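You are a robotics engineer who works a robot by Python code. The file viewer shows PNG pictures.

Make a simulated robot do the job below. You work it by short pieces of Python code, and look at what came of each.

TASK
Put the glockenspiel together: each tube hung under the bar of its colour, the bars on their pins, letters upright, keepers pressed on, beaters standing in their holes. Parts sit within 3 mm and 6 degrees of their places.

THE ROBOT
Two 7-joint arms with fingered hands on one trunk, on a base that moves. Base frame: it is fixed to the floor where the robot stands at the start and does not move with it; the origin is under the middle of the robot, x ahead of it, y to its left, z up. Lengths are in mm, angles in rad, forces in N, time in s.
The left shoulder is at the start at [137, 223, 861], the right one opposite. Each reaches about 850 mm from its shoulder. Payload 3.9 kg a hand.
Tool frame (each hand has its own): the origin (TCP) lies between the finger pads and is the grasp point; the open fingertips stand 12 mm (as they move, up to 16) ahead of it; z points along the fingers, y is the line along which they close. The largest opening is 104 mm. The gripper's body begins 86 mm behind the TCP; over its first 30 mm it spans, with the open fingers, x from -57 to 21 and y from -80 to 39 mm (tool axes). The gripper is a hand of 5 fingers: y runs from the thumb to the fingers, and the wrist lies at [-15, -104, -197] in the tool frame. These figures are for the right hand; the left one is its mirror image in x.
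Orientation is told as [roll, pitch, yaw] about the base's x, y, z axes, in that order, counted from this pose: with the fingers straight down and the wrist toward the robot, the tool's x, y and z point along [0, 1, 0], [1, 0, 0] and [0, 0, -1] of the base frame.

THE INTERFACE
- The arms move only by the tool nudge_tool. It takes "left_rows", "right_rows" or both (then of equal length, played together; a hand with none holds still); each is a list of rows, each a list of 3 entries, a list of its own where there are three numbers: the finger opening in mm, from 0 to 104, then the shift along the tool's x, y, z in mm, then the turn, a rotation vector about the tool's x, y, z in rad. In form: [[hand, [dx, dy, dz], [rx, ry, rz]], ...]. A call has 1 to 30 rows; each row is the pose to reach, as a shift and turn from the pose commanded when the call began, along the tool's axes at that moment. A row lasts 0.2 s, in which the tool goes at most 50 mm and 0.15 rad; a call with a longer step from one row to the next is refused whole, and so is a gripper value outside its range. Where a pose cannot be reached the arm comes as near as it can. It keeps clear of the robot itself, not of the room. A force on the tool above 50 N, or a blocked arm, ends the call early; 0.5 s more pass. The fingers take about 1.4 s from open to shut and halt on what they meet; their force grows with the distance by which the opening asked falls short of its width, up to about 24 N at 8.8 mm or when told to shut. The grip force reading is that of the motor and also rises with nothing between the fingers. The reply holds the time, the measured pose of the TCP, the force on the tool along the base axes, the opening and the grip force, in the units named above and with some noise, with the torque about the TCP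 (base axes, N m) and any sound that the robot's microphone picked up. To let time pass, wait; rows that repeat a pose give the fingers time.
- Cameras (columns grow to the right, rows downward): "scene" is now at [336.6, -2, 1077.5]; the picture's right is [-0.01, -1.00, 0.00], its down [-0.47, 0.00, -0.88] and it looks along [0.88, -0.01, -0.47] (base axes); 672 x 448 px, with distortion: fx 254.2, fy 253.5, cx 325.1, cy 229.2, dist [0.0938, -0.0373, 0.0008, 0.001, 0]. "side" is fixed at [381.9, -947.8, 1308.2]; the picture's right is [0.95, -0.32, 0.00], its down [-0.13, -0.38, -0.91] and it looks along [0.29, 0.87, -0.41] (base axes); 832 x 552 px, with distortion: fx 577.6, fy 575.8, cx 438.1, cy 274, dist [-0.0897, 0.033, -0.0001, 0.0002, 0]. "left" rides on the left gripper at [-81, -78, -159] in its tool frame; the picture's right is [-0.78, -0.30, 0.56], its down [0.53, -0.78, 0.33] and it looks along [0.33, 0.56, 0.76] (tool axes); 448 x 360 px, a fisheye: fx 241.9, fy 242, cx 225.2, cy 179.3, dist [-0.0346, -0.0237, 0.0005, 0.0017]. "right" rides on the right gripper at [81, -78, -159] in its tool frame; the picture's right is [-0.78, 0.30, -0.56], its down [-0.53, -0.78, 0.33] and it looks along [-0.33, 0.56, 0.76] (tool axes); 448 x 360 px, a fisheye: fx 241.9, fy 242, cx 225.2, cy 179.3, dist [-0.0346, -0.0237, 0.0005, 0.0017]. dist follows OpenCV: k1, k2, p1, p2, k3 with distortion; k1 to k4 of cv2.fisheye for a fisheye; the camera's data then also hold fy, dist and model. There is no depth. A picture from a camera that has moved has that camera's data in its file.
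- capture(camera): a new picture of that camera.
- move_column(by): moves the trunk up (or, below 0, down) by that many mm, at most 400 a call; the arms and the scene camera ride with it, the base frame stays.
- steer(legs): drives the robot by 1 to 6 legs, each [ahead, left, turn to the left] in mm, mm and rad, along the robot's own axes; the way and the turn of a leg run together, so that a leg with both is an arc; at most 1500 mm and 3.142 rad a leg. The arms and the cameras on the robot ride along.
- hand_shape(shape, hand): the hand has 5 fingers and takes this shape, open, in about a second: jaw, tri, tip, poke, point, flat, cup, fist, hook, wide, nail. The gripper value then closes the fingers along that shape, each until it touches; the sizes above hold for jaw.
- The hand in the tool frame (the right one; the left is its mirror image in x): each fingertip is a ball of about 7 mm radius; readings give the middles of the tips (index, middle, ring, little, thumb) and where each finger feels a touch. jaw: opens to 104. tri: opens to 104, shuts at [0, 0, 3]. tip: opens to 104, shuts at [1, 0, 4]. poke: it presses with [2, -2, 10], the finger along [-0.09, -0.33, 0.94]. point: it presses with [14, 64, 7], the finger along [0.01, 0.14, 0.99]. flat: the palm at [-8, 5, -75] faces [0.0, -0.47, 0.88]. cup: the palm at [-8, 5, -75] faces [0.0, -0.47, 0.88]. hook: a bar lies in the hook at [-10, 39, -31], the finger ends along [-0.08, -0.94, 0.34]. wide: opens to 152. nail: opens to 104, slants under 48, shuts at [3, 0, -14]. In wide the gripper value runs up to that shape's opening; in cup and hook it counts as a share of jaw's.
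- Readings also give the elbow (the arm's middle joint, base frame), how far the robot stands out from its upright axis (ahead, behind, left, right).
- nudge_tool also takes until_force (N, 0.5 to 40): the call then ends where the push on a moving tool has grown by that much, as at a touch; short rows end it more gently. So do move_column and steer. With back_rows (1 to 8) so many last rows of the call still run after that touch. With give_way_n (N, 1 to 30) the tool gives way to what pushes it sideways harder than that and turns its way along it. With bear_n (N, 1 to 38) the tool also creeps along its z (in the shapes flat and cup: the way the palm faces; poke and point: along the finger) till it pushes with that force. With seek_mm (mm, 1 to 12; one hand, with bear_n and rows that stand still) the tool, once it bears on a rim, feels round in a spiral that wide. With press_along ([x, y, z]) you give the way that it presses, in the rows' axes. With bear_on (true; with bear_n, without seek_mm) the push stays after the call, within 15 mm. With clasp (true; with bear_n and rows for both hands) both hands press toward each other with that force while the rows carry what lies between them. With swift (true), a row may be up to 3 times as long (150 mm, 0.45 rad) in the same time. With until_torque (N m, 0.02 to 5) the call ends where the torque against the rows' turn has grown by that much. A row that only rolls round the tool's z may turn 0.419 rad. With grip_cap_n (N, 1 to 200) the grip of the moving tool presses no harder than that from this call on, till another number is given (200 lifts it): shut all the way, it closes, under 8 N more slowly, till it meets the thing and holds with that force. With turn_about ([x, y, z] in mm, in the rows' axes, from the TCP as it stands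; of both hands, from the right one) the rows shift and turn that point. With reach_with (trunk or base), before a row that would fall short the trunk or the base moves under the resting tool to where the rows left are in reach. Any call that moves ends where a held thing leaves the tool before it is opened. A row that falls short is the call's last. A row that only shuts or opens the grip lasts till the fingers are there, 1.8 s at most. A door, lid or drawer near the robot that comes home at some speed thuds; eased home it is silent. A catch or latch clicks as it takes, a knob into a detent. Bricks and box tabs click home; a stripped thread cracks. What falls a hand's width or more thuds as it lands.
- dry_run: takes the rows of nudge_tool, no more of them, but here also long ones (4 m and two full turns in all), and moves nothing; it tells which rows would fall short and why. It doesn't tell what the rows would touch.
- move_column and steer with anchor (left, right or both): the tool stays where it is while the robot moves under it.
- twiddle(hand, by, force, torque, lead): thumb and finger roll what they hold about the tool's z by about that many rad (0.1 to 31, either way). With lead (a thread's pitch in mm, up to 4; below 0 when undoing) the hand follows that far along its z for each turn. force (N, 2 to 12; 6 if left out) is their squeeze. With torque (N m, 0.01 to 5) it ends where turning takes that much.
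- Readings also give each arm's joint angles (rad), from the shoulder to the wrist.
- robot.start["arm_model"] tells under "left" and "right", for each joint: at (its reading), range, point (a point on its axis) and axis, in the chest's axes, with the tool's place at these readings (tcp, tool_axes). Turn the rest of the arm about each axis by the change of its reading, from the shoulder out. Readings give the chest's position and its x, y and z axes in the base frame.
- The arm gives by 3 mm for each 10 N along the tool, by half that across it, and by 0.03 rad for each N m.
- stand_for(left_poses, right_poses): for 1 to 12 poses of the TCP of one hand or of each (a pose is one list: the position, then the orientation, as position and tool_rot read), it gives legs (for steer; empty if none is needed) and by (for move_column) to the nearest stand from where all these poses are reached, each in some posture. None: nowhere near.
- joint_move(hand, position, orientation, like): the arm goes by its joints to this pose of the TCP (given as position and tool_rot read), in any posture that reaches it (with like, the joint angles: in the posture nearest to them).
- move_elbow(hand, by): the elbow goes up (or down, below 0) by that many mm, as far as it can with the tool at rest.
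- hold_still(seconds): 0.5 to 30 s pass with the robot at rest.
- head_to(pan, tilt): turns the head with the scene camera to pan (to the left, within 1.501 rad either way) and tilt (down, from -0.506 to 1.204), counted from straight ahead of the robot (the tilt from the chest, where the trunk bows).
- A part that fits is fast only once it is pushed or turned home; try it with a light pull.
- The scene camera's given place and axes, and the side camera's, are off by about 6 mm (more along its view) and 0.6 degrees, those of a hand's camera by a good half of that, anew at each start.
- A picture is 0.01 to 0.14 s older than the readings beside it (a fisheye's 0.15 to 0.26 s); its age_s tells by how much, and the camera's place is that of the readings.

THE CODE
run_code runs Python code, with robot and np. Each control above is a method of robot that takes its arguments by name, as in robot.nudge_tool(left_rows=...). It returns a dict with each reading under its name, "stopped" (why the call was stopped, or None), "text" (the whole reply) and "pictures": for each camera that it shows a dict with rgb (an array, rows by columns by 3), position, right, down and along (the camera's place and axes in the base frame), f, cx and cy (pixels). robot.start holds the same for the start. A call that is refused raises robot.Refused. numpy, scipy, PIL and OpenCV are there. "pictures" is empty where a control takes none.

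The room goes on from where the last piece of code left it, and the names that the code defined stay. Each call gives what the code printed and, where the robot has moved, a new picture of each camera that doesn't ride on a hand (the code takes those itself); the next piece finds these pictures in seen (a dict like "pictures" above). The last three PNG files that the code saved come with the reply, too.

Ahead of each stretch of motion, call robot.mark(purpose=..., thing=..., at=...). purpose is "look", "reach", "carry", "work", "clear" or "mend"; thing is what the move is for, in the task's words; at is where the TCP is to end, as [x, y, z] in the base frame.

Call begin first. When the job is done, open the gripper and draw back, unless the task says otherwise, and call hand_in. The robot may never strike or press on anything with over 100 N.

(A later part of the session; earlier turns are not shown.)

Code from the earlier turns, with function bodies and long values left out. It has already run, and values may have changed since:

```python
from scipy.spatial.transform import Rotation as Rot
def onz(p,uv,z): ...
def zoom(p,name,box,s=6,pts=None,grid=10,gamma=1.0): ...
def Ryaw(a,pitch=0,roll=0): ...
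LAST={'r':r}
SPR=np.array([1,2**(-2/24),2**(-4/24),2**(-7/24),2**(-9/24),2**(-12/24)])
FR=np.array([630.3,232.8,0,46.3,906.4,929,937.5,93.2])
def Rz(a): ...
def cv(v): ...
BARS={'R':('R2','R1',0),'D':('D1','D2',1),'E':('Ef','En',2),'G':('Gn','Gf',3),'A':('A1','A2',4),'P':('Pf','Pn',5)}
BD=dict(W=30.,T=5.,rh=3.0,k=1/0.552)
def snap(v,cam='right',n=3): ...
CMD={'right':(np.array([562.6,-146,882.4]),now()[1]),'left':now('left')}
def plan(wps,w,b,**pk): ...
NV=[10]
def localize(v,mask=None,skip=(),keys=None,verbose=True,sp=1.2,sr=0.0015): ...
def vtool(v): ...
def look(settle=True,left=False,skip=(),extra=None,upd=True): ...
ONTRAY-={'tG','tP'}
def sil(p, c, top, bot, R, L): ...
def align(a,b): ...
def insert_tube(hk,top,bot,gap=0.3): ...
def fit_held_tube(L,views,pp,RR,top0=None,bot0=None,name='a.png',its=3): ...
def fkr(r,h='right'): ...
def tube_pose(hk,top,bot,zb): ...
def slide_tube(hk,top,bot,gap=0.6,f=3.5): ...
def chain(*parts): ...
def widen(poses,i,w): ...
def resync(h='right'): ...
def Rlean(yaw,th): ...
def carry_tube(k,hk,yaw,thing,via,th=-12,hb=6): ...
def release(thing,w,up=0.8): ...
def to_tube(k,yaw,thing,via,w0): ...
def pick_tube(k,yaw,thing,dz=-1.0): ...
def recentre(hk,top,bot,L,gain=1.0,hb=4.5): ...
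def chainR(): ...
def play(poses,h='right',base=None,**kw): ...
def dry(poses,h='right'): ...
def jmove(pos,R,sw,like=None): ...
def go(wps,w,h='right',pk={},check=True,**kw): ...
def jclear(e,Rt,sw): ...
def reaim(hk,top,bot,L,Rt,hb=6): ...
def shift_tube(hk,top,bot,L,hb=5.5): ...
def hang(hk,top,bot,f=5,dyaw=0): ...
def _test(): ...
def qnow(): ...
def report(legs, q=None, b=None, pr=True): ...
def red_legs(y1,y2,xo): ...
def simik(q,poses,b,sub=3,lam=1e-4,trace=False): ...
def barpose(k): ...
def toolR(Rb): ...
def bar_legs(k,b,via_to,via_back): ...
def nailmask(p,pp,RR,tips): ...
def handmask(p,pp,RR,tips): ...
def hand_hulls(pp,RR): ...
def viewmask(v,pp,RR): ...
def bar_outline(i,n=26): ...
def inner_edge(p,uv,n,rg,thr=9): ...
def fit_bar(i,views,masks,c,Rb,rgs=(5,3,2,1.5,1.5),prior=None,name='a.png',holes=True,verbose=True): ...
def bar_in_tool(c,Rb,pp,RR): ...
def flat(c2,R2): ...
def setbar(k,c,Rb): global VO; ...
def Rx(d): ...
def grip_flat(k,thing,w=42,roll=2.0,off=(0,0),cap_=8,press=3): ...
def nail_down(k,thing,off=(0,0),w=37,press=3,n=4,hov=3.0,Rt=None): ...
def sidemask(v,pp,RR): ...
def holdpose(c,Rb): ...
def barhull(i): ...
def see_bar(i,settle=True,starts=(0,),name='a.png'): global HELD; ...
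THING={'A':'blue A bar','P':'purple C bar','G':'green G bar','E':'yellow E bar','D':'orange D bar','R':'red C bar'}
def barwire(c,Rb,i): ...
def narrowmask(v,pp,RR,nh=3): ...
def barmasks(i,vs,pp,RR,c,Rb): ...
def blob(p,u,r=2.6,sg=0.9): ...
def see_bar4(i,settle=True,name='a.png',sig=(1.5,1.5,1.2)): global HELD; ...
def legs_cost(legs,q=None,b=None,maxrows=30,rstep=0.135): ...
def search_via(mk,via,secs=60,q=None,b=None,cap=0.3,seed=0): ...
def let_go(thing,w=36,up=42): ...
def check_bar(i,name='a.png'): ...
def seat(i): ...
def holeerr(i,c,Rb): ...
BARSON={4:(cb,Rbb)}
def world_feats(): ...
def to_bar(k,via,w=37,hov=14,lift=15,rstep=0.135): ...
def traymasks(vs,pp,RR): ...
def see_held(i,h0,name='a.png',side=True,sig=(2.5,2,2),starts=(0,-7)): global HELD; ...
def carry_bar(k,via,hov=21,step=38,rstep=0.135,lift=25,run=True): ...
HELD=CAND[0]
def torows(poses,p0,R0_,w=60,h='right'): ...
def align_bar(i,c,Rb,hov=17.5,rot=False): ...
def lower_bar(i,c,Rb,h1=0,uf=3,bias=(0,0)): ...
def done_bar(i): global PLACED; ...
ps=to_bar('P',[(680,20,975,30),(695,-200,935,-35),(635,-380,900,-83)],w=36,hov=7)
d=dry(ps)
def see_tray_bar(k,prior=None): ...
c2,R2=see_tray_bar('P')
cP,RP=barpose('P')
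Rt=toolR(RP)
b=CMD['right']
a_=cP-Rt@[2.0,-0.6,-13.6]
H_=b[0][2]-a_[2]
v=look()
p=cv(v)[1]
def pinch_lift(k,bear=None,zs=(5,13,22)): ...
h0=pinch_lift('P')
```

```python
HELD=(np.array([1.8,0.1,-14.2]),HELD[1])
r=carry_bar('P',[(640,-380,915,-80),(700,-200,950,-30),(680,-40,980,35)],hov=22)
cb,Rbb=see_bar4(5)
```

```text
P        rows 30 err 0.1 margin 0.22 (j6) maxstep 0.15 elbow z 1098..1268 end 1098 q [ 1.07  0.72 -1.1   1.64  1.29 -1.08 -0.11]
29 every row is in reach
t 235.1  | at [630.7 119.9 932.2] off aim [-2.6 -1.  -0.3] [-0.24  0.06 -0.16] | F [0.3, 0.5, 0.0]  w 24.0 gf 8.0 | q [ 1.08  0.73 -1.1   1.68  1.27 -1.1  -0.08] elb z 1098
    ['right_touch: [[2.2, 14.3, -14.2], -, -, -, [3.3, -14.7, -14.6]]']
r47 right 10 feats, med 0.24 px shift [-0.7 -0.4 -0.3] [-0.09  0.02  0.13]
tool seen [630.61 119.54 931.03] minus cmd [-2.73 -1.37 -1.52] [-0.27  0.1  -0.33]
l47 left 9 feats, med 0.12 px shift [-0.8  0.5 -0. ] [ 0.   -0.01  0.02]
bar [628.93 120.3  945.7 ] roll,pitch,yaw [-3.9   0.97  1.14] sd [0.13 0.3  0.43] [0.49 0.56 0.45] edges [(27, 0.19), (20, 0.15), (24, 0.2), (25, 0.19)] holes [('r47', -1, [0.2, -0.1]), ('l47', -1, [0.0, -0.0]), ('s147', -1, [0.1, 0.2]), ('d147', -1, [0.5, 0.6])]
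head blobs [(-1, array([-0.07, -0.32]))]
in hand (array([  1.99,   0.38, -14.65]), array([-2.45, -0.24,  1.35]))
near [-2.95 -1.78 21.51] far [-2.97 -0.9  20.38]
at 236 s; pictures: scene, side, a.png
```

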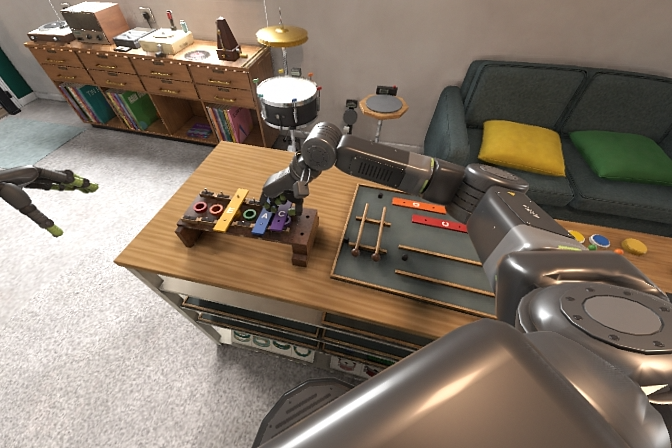

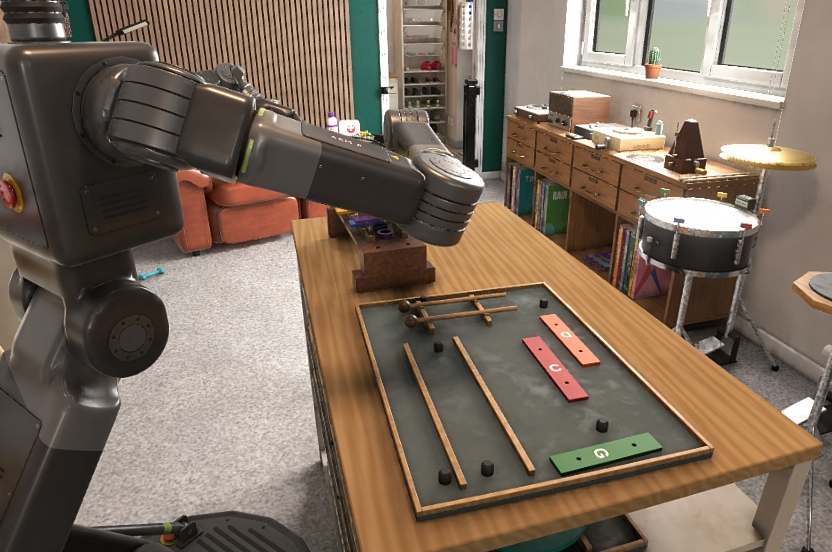

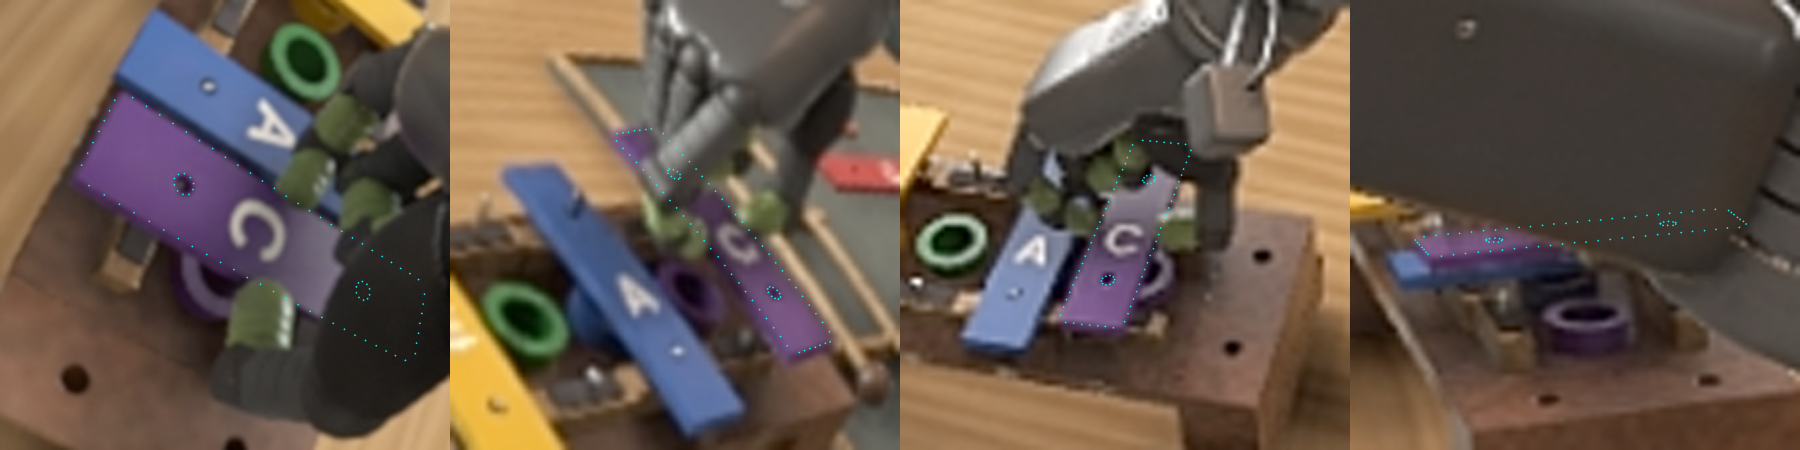

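```python
HELD=(HELD[0],HELD[1]@Rot.from_euler('x',1.0,degrees=True).as_matrix())
align_bar(5,cb,Rbb,rot=True,hov=18); cb,Rbb=see_bar4(5)
```

```text
near [-2.95 -1.78 21.51] far [-2.97 -0.9  20.38]
t 236.1  | at [633.8 120.3 928.4] off aim [ 0.  -1.   0.3] [-0.1   0.32  0.3 ] | F [0.2, -0.4, -0.3]  w 23.9 gf 7.8 | q [ 1.04  0.75 -1.09  1.7   1.25 -1.04 -0.08] elb z 1092
    ['right_touch: [[1.7, 15.8, -12.9], -, -, -, [2.4, -15.2, -14.8]]']
r48 right 10 feats, med 0.28 px shift [-0.3 -1.3  0.4] [-0.12  0.03 -0.03]
tool seen [633.14 120.19 927.8 ] minus cmd [-0.58 -1.07 -0.3 ] [-0.2   0.27  0.29]
l48 left 9 feats, med 0.10 px shift [-1.   0.9 -0. ] [-0.    0.    0.02]
bar [631.77 120.25 942.79] roll,pitch,yaw [-2.52 -0.31  0.56] sd [0.1  0.31 0.47] [0.48 0.61 0.45] edges [(28, 0.1), (23, 0.21), (23, 0.21), (21, 0.22)] holes [('r48', -1, [0.0, -0.1]), ('l48', -1, [0.0, -0.0]), ('s148', -1, [-0.0, -0.2]), ('d148', -1, [-0.8, -1.4])]
head blobs [(-1, array([-0.23, -0.16]))]
in hand (array([  1.52,   0.37, -14.98]), array([-3.77, -0.82,  1.25]))
near [-0.01 -1.37 17.85] far [-0.01 -1.17 18.21]
at 237 s; pictures: scene, side, a.png
```

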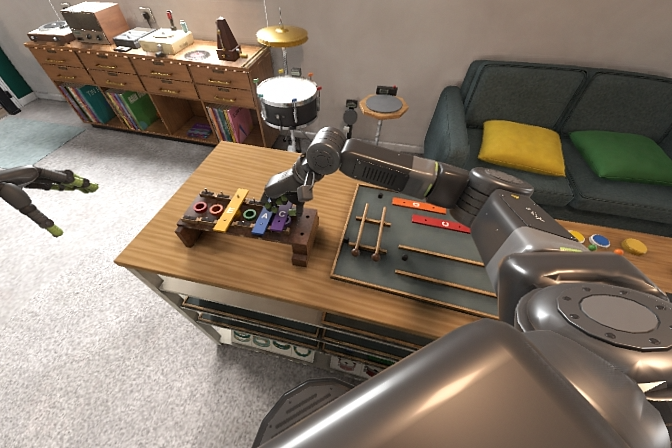

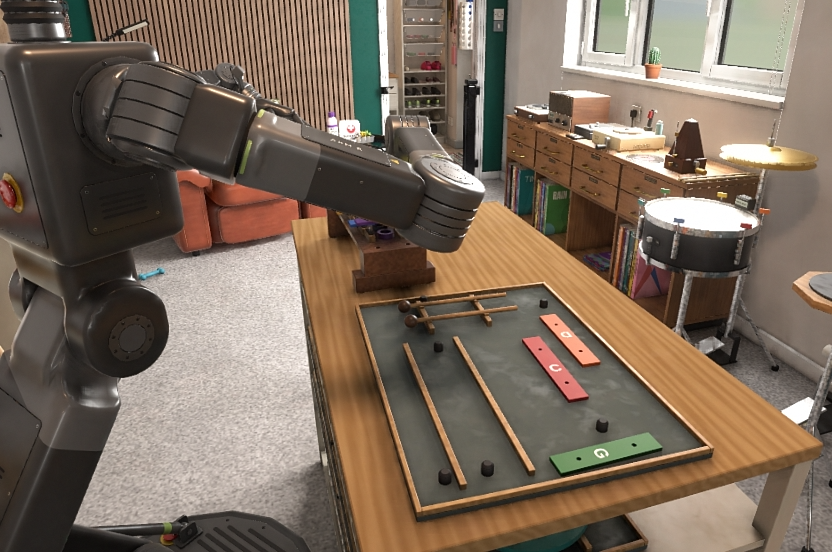

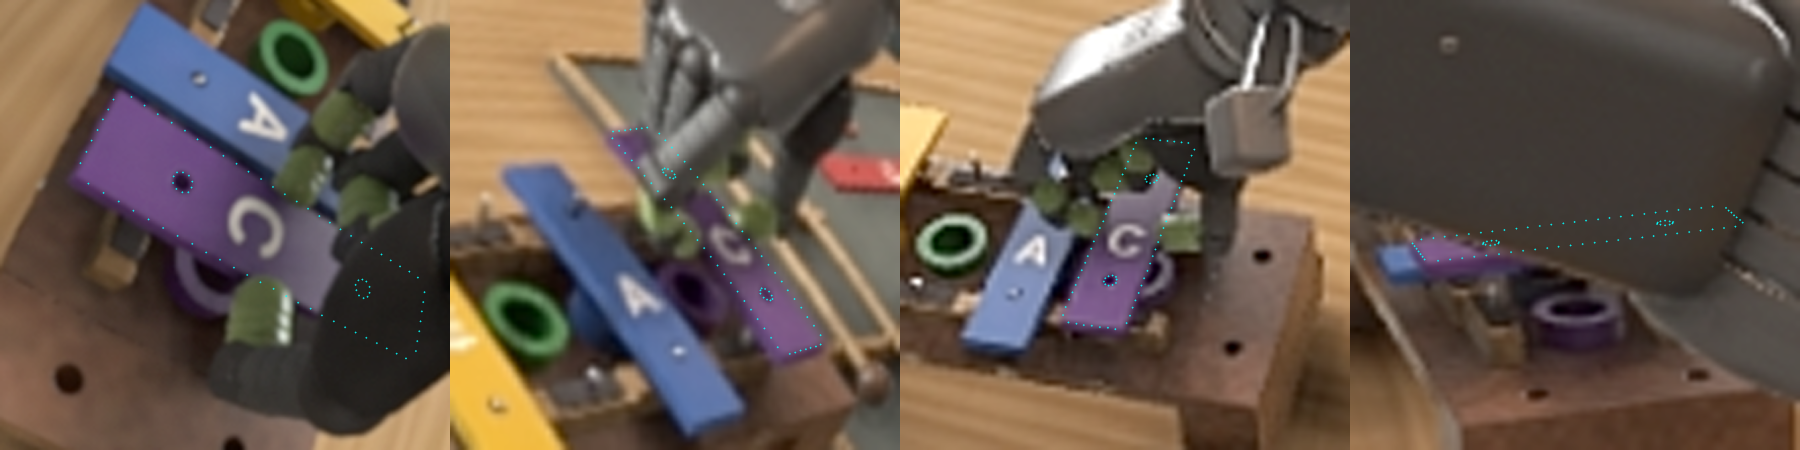

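```python
lower_bar(5,cb,Rbb,h1=1.0,bias=(-0.4,-0.2),uf=2.5); cb,Rbb=see_bar4(5)
```

```text
near [-0.01 -1.37 17.85] far [-0.01 -1.17 18.21]
t 238.4 STOP stopped in row 5 (right hand): the force on the tool changed by as much as was asked; the commanded pose now l | at [632.1 122.3 914.5] off aim [-0.7  1.   3.7] [ 0.02 -0.01  0.04] | F [-0.6, -1.5, 0.3]  w 23.6 gf 7.8 | q [ 1.02  0.74 -1.09  1.69  1.24 -1.01 -0.09] elb z 1083
    ['right_touch: [[1.8, 17.0, -13.0], -, -, -, [2.5, -15.2, -14.5]]']
r49 right 10 feats, med 0.25 px shift [ 0.2 -0.6  0.2] [ 0.01  0.13 -0.05]
tool seen [632.36 121.59 914.15] minus cmd [ 0.29 -0.66 -0.36] [ 0.02 -0.14 -0.01]
l49 left 9 feats, med 0.11 px shift [-0.8  0.5  0.1] [-0.01 -0.01  0.02]
bar [631.06 120.96 929.15] roll,pitch,yaw [-0.28 -1.75 -0.1 ] sd [0.12 0.29 0.44] [0.45 0.59 0.42] edges [(28, 0.12), (24, 0.1), (28, 0.2), (24, 0.1)] holes [('r49', -1, [0.2, -0.4]), ('l49', -1, [0.0, 0.1]), ('s149', -1, [0.2, 0.0]), ('d149', -1, [0.6, 1.9])]
head blobs [(-1, array([-0.21, -0.22]))]
in hand (array([  1.4 ,  -0.31, -15.01]), array([-1.57, -2.13,  0.59]))
near [-0.58 -0.08  3.37] far [-0.61 -0.65  5.4 ]
at 239 s; pictures: scene, side, a.png
```

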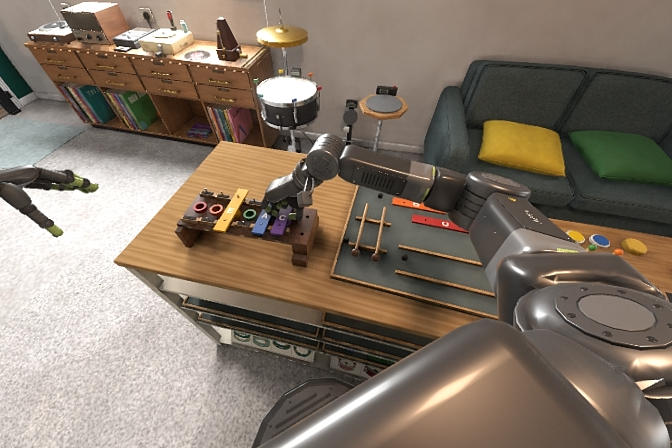

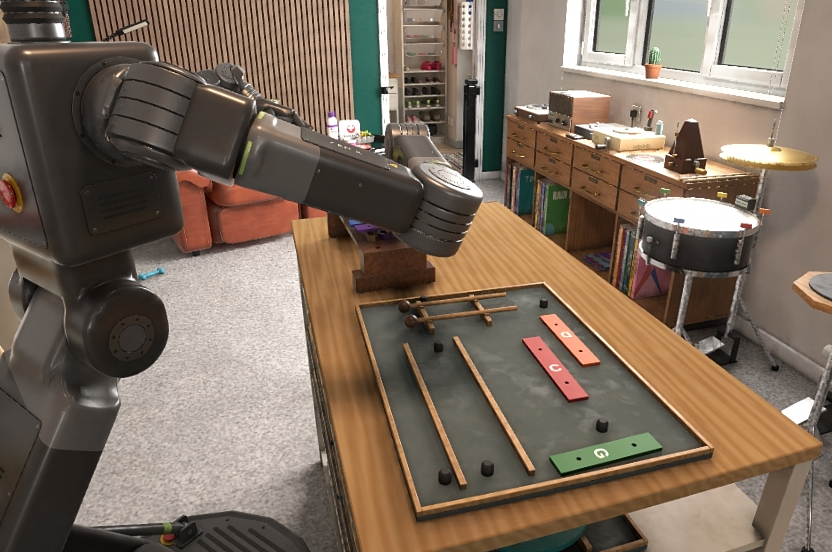

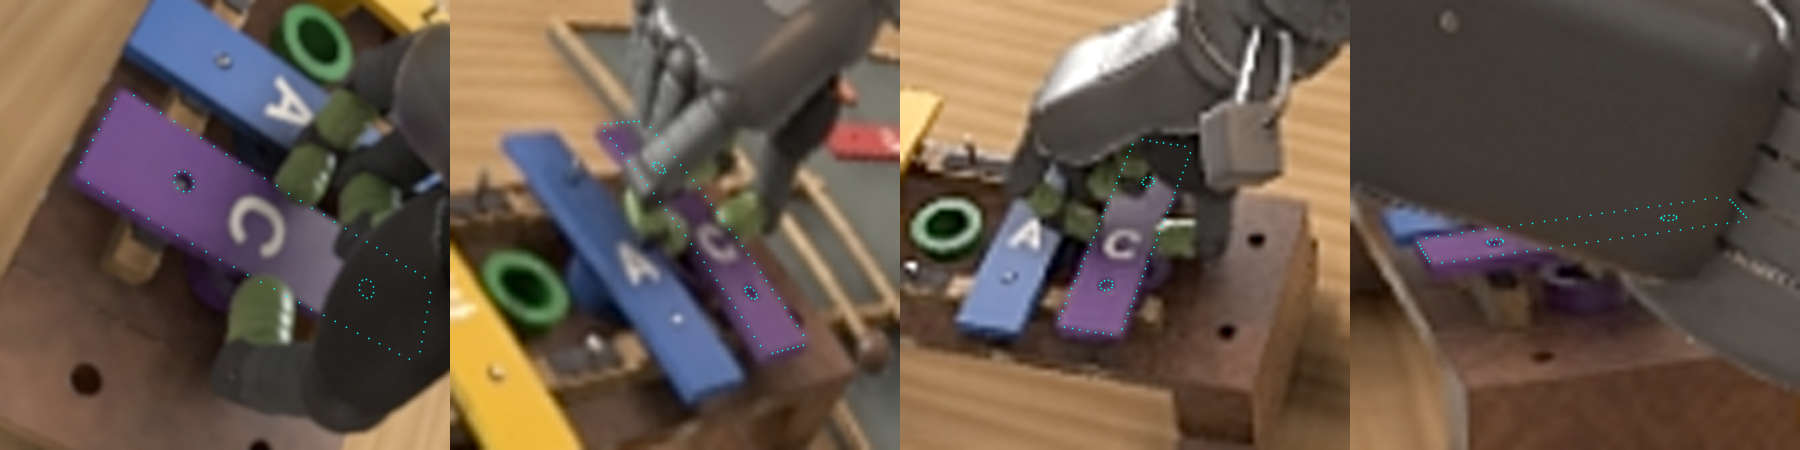

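```python
def let_go(thing,w=31,up=42,rise=0.8):
    b=CMD['right']; robot.mark(purpose='clear',thing=thing,at=(b[0]+[0,0,up]).round(1).tolist())
    return play([(b[0]+[0,0,rise],b[1],w)]*2+[(b[0]+[0,0,up*t],b[1],w) for t in(0.14,0.48,1)])
r=let_go(THING['P']); done_bar(5)
pp,RR=CMD['right']; vs=[LAST['v'],LAST['vl']]; c_,R_=fit_bar(4,vs,[viewmask(x,pp,RR) for x in vs],*BARSON[4],rgs=(2,1.5),name=None,holes=False); holeerr(4,c_,R_)
snap('d50','side',n=5); localize('d50',viewmask('d50',pp,RR)); p=cv('d50')[1]; zoom(p,'b.png',(500,290,730,500),5)
```

```text
t 241.0  | at [633.8 120.5 957.2] off aim [ 1.4 -1.1  1. ] [-0.03  0.2  -0.04] | F [-0.7, 0.7, 0.2]  w 31.5 gf 0.1 | q [ 1.09  0.75 -1.06  1.72  1.28 -1.1  -0.07] elb z 1102
r50 right 8 feats, med 0.23 px shift [ 1.  -0.6 -1.3] [-0.02  0.04  0.2 ]
tool seen [634.21 121.1  956.39] minus cmd [ 1.85 -0.49  0.24] [-0.09  0.25 -0.07]
l50 left 9 feats, med 0.13 px shift [-0.8  0.5 -0. ] [ 0.   -0.03  0.02]
bar [631.7  120.63 924.39] roll,pitch,yaw [ 0.9   0.16 -0.14] sd [0.15 0.15 0.25] [0.64 0.31 0.22] edges [(44, 0.18), (34, 0.11)] holes []
near [-0.12 -0.29 -0.29] far [-0.12 -0.9  -0.47]
bar [631.43 168.38 924.61] roll,pitch,yaw [1.01 0.14 0.27] sd [0.16 0.12 0.15] [0.47 0.21 0.19] edges [(45, 0.08), (53, 0.12)] holes []
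near [-0.08  0.2  -0.07] far [-0.08  0.05 -0.24]
d50 side 13 feats, med 0.08 px shift [-0.   0.  -0.2] [-0.01  0.   -0.03]
at 242 s; pictures: scene, side, a.png, b.png
```

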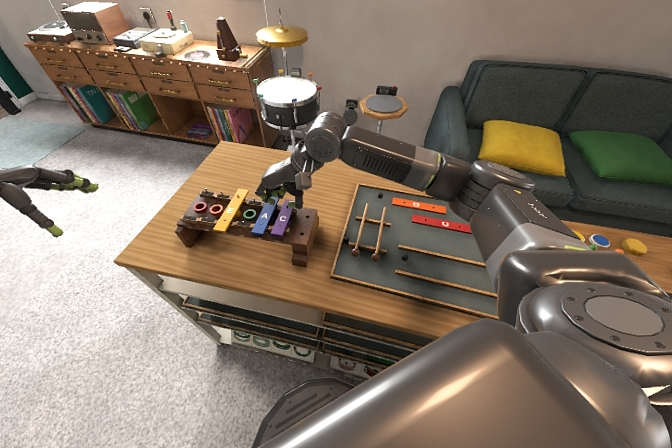

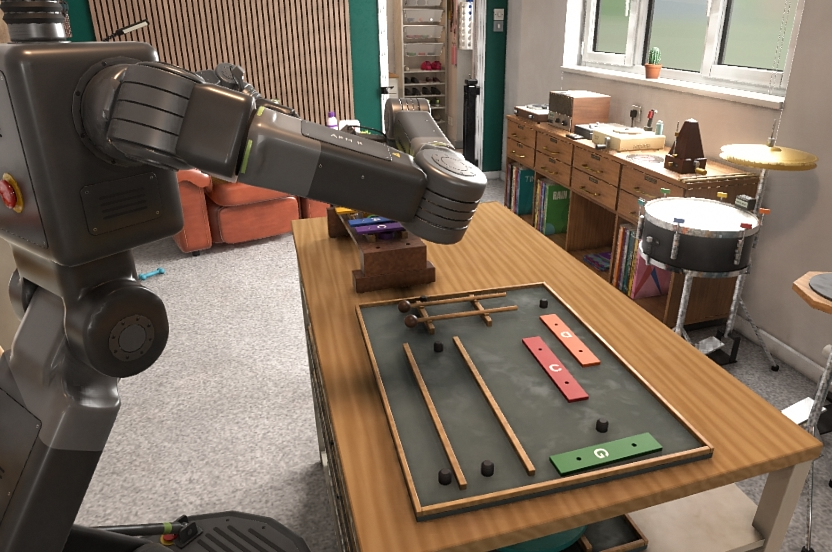

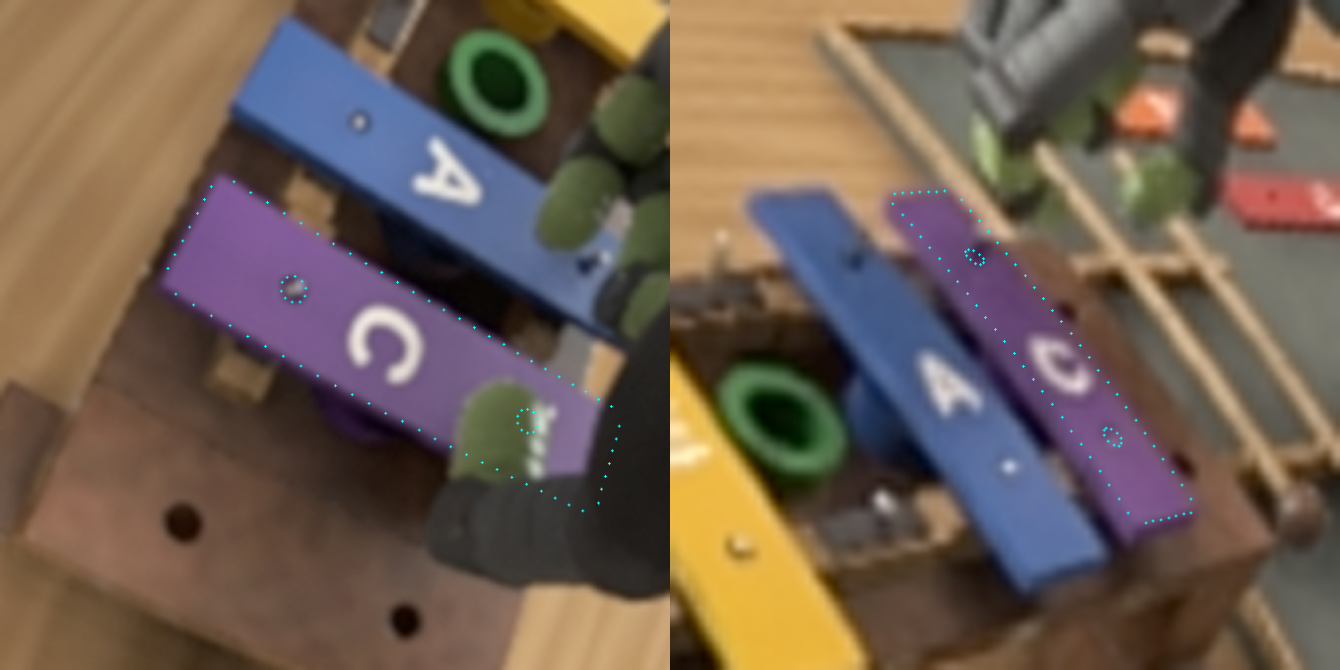

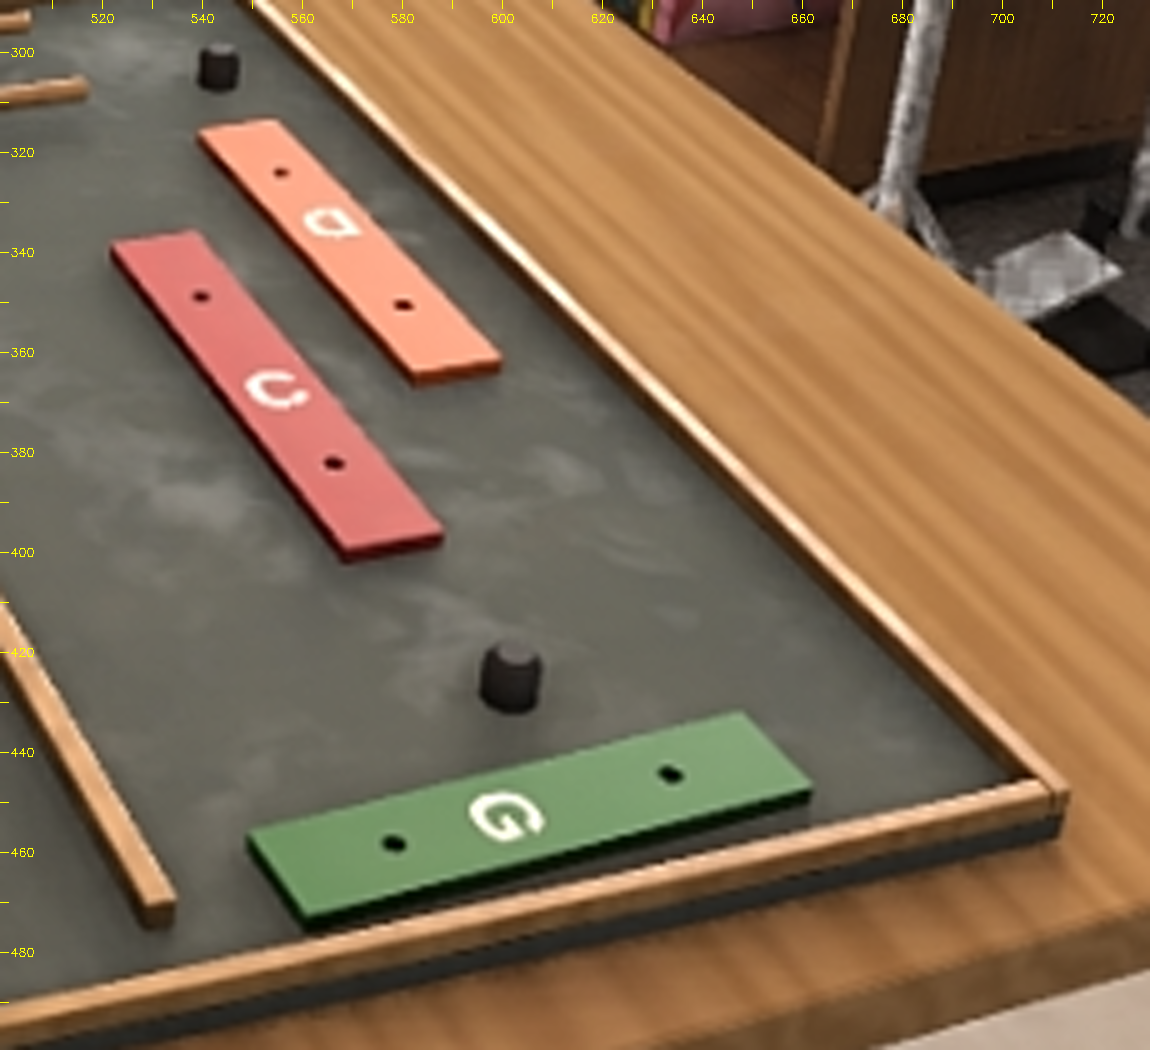

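```python
p=cv('d50')[1]
for u in [(560,476.6),(600,468.7),(660,456.4),(706,445.8)]: print('rim in',onz(p,u,833.5).round(1))
for u in [(600,471.2),(660,459)]: print('rim out',onz(p,u,833.5).round(1))
for u in [(527.5,469.5),(534.5,469)]: print('rail end',onz(p,u,836.8).round(1))
for u in [(600,338.5),(660,399.5)]: print('far rim in',onz(p,u,833.5).round(1))
for k in 'GRD':
    c,Rb=barpose(k); L=FR[7]*SPR[BARS[k][2]]*BD['k']/2; print(k,c.round(1),[(c+Rb@[x,y,0])[:2].round(1).tolist() for x in(-L,L) for y in(-15,15)])
IDX=np.array([2.2,25.5,-13.8])
def dragpose(c,Rb,gap,roll=6):
    Rt=toolR(Rb)@Rx(roll); return c+[0,0,7+gap]-Rt@IDX,Rt
cG,RG=barpose('G'); a_,Rt=dragpose(cG,RG,12); print(a_,Rt@[0,-1,0])
wps=[(CMD['right'][0]+[5,-25,12],CMD['right'][1]),(np.array([670,-40,970.]),Ryaw(90)),(np.array([735,-430,900.]),Rt),(a_+[0,0,25],Rt),(a_,Rt)]
report([('G',wps)]); ps=plan(wps,37,CMD['right'],blend=30); print(len(ps),dry(ps))
```

```text
rim in [[ 671.3 -522.4  833.5]]
rim in [[ 721.2 -526.7  833.5]]
rim in [[ 800.1 -533.5  833.5]]
rim in [[ 865.5 -537.6  833.5]]
rim out [[ 718.9 -530.3  833.5]]
rim out [[ 797.2 -537.2  833.5]]
rail end [[ 639.9 -503.   836.8]]
rail end [[ 647.8 -504.9  836.8]]
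far rim in [[ 885.9 -270.7  833.5]]
far rim in [[ 872.5 -439.7  833.5]]
G [ 745.4 -503.1  832.7] [[675.6, -516.5], [676.3, -486.5], [814.5, -519.7], [815.2, -489.7]]
R [ 776.3 -312.5  832.4] [[785.3, -398.4], [755.4, -396.3], [797.2, -228.7], [767.3, -226.6]]
D [ 840.  -246.8  832.5] [[830.9, -165.7], [860.8, -167.9], [819.1, -325.8], [849.0, -328.0]]
[ 746.98 -529.92  840.65] [-0.02 -0.99  0.1 ]
  G        rows 19 err 0.1 margin 0.07 (j5) maxstep 0.22 elbow z 1105..1255 end 1188 q [ 0.64  1.52 -1.47  0.68  2.79 -1.29 -2.13]
19 every row is in reach
at 242 s; pictures: scene, side
```

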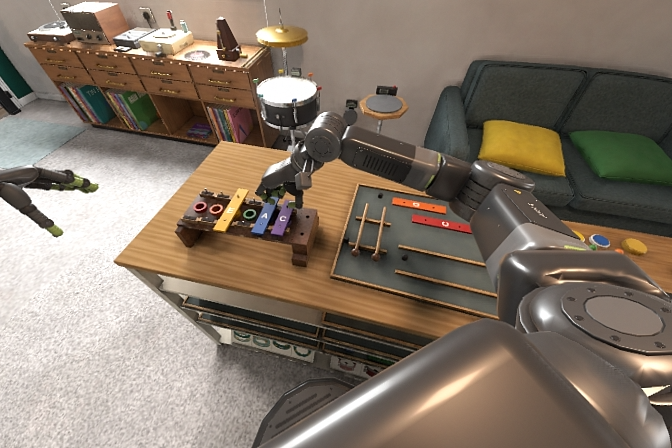

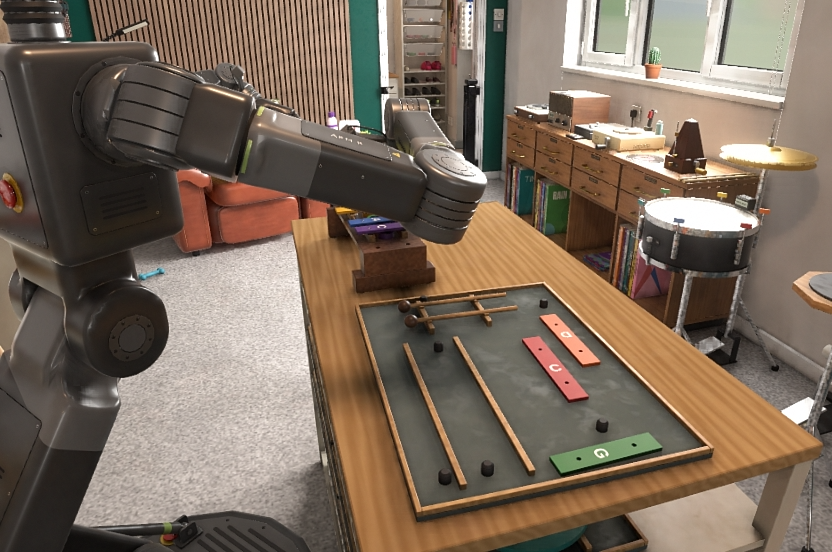

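```python
a_,Rt=dragpose(cG,RG,7)
wps=[(CMD['right'][0]+[5,-25,12],CMD['right'][1]),(np.array([670,-40,970.]),Ryaw(90)),(np.array([735,-430,900.]),Rt),(a_+[0,0,25],Rt),(a_,Rt)]
d_=np.array([-15,33,0.]); cG2=cG+d_
q,b2,o=report([('to',wps),('drag',[(a_+[0,0,-7],Rt),(a_+d_+[0,0,-7],Rt)]),('hop',[(cG2+[0,0,5],toolR(RG))]),('down',[(cG2+[0,0,-13],toolR(RG))]),('carry',[(cG2+[0,0,50],toolR(RG)),(np.array([730,-400,930.]),Ryaw(89)),(np.array([660,-20,980.]),Ryaw(90)),(seat(3)[0]+[0,0,10],Ryaw(90))])])
robot.mark(purpose='reach',thing=THING['G'],at=(a_-[0,0,7]).round(1).tolist())
r=go(wps,37,pk=dict(blend=30))
c2,R2=see_tray_bar('G',prior=flat); print(r['right_fingertips']); zoom(cv(LAST['v'])[1],'b.png',(100,80,340,340),4)
```

```text
to       rows 19 err 0.1 margin 0.06 (j5) maxstep 0.22 elbow z 1105..1255 end 1184 q [ 0.63  1.51 -1.47  0.67  2.8  -1.29 -2.14]
  drag     rows  2 err 0.1 margin 0.05 (j5) maxstep 0.16 elbow z 1192..1207 end 1207 q [ 0.62  1.6  -1.48  0.94  2.79 -1.12 -2.08]
  hop      rows  1 err 0.8 margin 0.02 (j5) maxstep 0.00 elbow z 1208..1208 end 1208 q [ 0.96  1.61 -1.78  0.98  2.85 -1.15 -2.09]
  down     rows  1 err 44.5 margin 0.02 (j3) maxstep 0.00 elbow z 1200..1200 end 1200 q [ 1.82  1.6  -2.55  0.97  2.85 -1.12 -2.11]
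  carry    rows 21 err 0.1 margin 0.04 (j3) maxstep 0.25 elbow z 1195..1238 end 1219 q [ 1.61  0.47 -1.9   1.37  1.7  -0.63 -0.06]
t 246.4  | at [ 743.6 -527.1  836.6] off aim [-3.4  2.8  1. ] [ 0.05 -0.13  0.14] | F [-0.4, 0.5, 0.8]  w 36.0 gf 0.0 | q [ 0.68  1.56 -1.53  0.75  2.82 -1.25 -2.14] elb z 1194
r51 right 7 feats, med 0.16 px shift [-0.3  0.4  0.4] [-0.    0.03 -0.04]
tool seen [ 743.29 -526.44  835.92] minus cmd [-3.69  3.49  0.27] [ 0.06 -0.18  0.17]
d151 side 6 feats, med 0.07 px shift [ 0.   0.4 -0.4] [-0.    0.02 -0.  ]
bar [ 745.89 -502.59  832.29] roll,pitch,yaw [ 0.04 -0.1  -1.24] sd [0.13 0.19 0.27] [0.21 0.23 0.22] edges [(36, 0.1), (31, 0.1)] holes [('r51', -1, [0.7, 0.0]), ('d151', -1, [0.1, -0.1])]
moved [ 0.5   0.49 -0.41]
[[1.5, 24.7, -14.2], [-8.8, -3.9, -46.4], [-25.0, -6.4, -55.8], [-36.6, -7.7, -62.5], [2.7, -25.9, -15.7]]
at 247 s; pictures: scene, side, a.png, b.png
```

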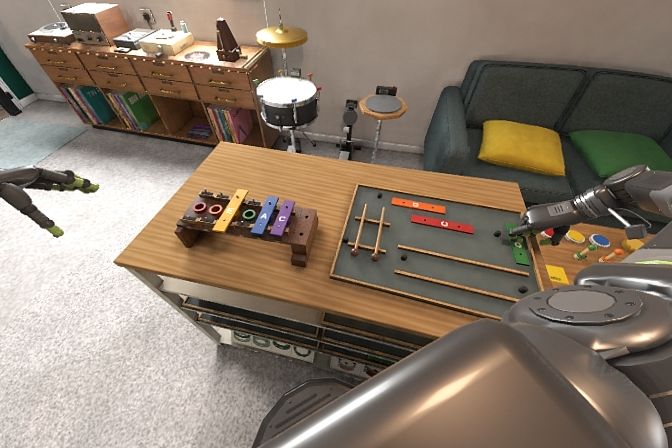

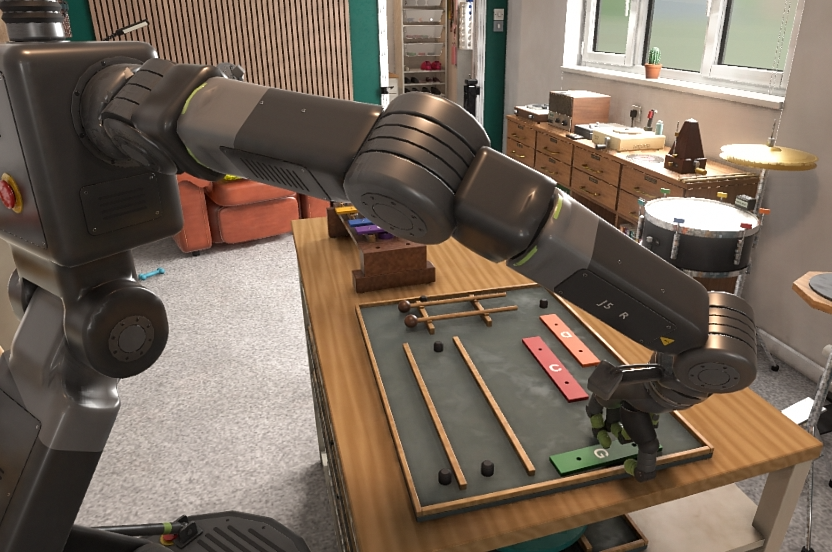

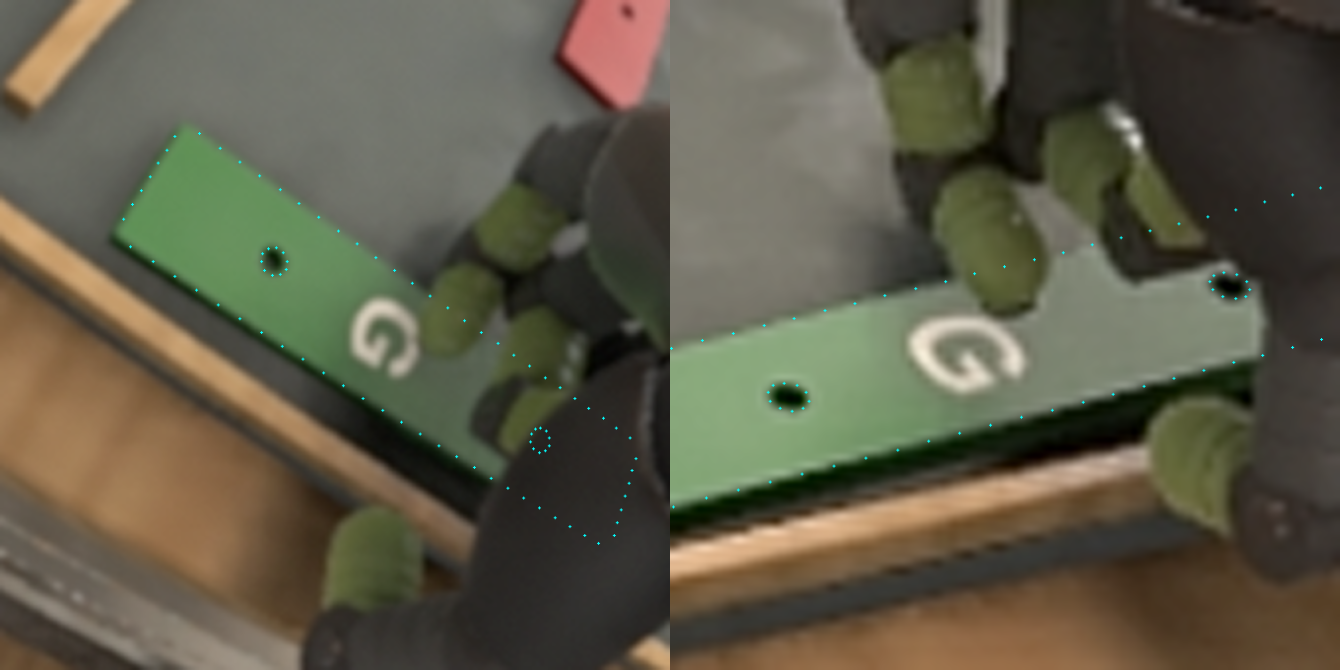

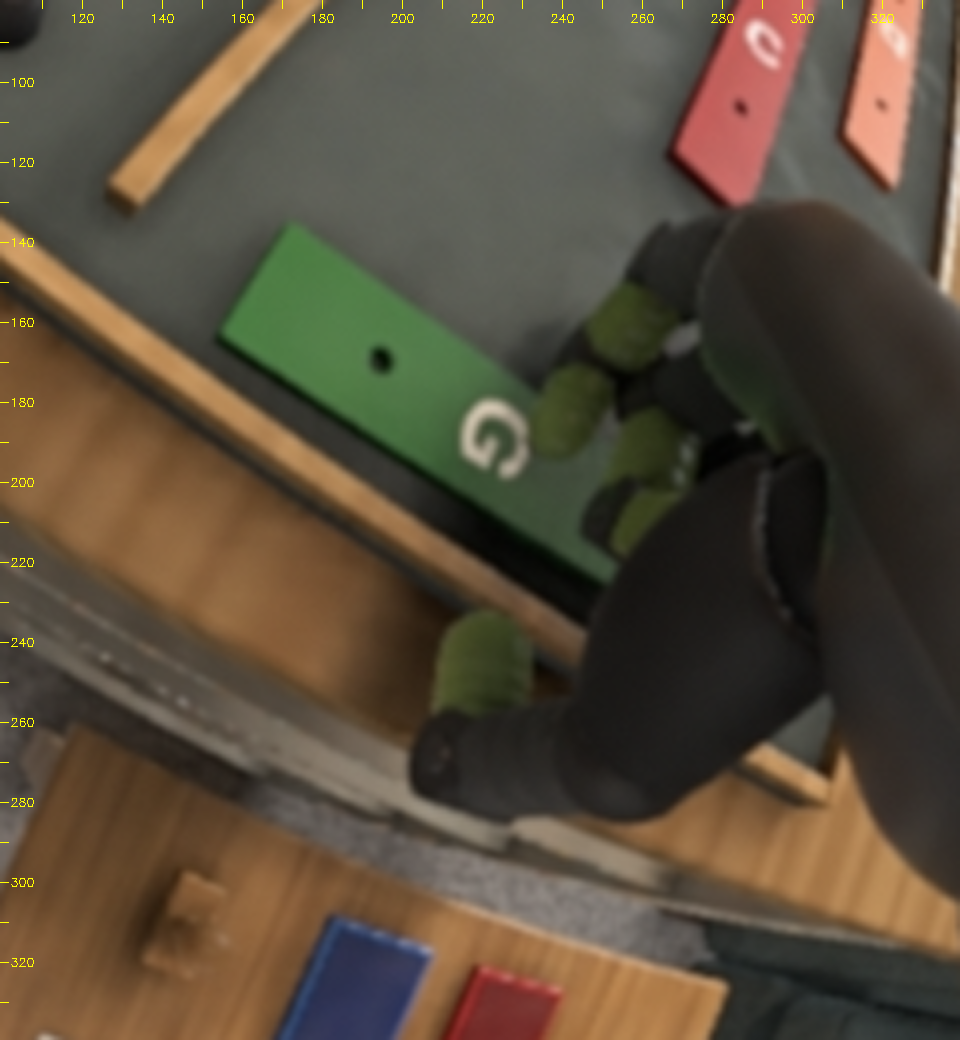

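```python
print(np.round(robot.start['arm_model']['right']['range'],2))
p=cv('d151')[1]; zoom(p,'a.png',(585,400,675,490),11)
Ry=lambda d:Rot.from_euler('y',d,degrees=True).as_matrix()
for pit in(-12,-6,6,12):
  for dy in (0,):
    Rp=Rz(np.radians(dy))@toolR(RG)@Ry(pit); Rd=toolR(RG)@Rx(6)
    print('pitch',pit,dy); report([('drag',[(a_+d_+[0,0,-7],Rd)]),('hop',[(cG2+[0,0,5],Rp)]),('down',[(cG2+[0,0,-13],Rp)])])
```

```text
[[-1.15  2.97]
 [-0.4   2.57]
 [-2.57  2.57]
 [ 0.03  2.51]
 [-2.86  2.86]
 [-2.01  2.01]
 [-3.    3.  ]]
pitch -12 0
  drag     rows  1 err 0.1 margin 0.07 (j5) maxstep 0.00 elbow z 1207..1207 end 1207 q [ 0.68  1.6  -1.53  0.94  2.79 -1.12 -2.08]
  hop      rows  4 err 0.1 margin 0.02 (j5) maxstep 0.35 elbow z 1213..1219 end 1218 q [ 1.3   1.75 -2.07  1.19  2.85 -0.92 -2.24]
  down     rows  1 err 0.1 margin 0.02 (j5) maxstep 0.00 elbow z 1204..1204 end 1204 q [ 1.53  1.73 -2.31  1.15  2.85 -0.92 -2.26]
pitch -6 0
  drag     rows  1 err 0.1 margin 0.07 (j5) maxstep 0.00 elbow z 1207..1207 end 1207 q [ 0.68  1.6  -1.53  0.94  2.79 -1.12 -2.08]
  hop      rows  2 err 0.1 margin 0.02 (j5) maxstep 0.32 elbow z 1215..1215 end 1215 q [ 1.2   1.68 -2.    1.09  2.85 -1.03 -2.16]
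  down     rows  1 err 0.1 margin 0.02 (j5) maxstep 0.00 elbow z 1201..1201 end 1201 q [ 1.59  1.66 -2.39  1.05  2.85 -1.02 -2.18]
pitch 6 0
  drag     rows  1 err 0.1 margin 0.07 (j5) maxstep 0.00 elbow z 1207..1207 end 1207 q [ 0.68  1.6  -1.53  0.94  2.79 -1.12 -2.08]
  hop      rows  2 err 0.1 margin 0.06 (j5) maxstep 0.09 elbow z 1190..1199 end 1190 q [ 0.71  1.53 -1.51  0.83  2.8  -1.29 -2.02]
  down     rows  1 err 0.1 margin 0.02 (j5) maxstep 0.00 elbow z 1178..1178 end 1178 q [ 0.68  1.48 -1.52  0.77  2.84 -1.29 -2.05]
pitch 12 0
  drag     rows  1 err 0.1 margin 0.07 (j5) maxstep 0.00 elbow z 1207..1207 end 1207 q [ 0.68  1.6  -1.53  0.94  2.79 -1.12 -2.08]
  hop      rows  4 err 0.1 margin 0.09 (j5) maxstep 0.12 elbow z 1167..1202 end 1167 q [ 0.74  1.42 -1.49  0.64  2.73 -1.46 -1.95]
  down     rows  1 err 0.1 margin 0.10 (j5) maxstep 0.00 elbow z 1152..1152 end 1152 q [ 0.71  1.37 -1.5   0.56  2.76 -1.47 -1.99]
at 247 s; pictures: a.png
```

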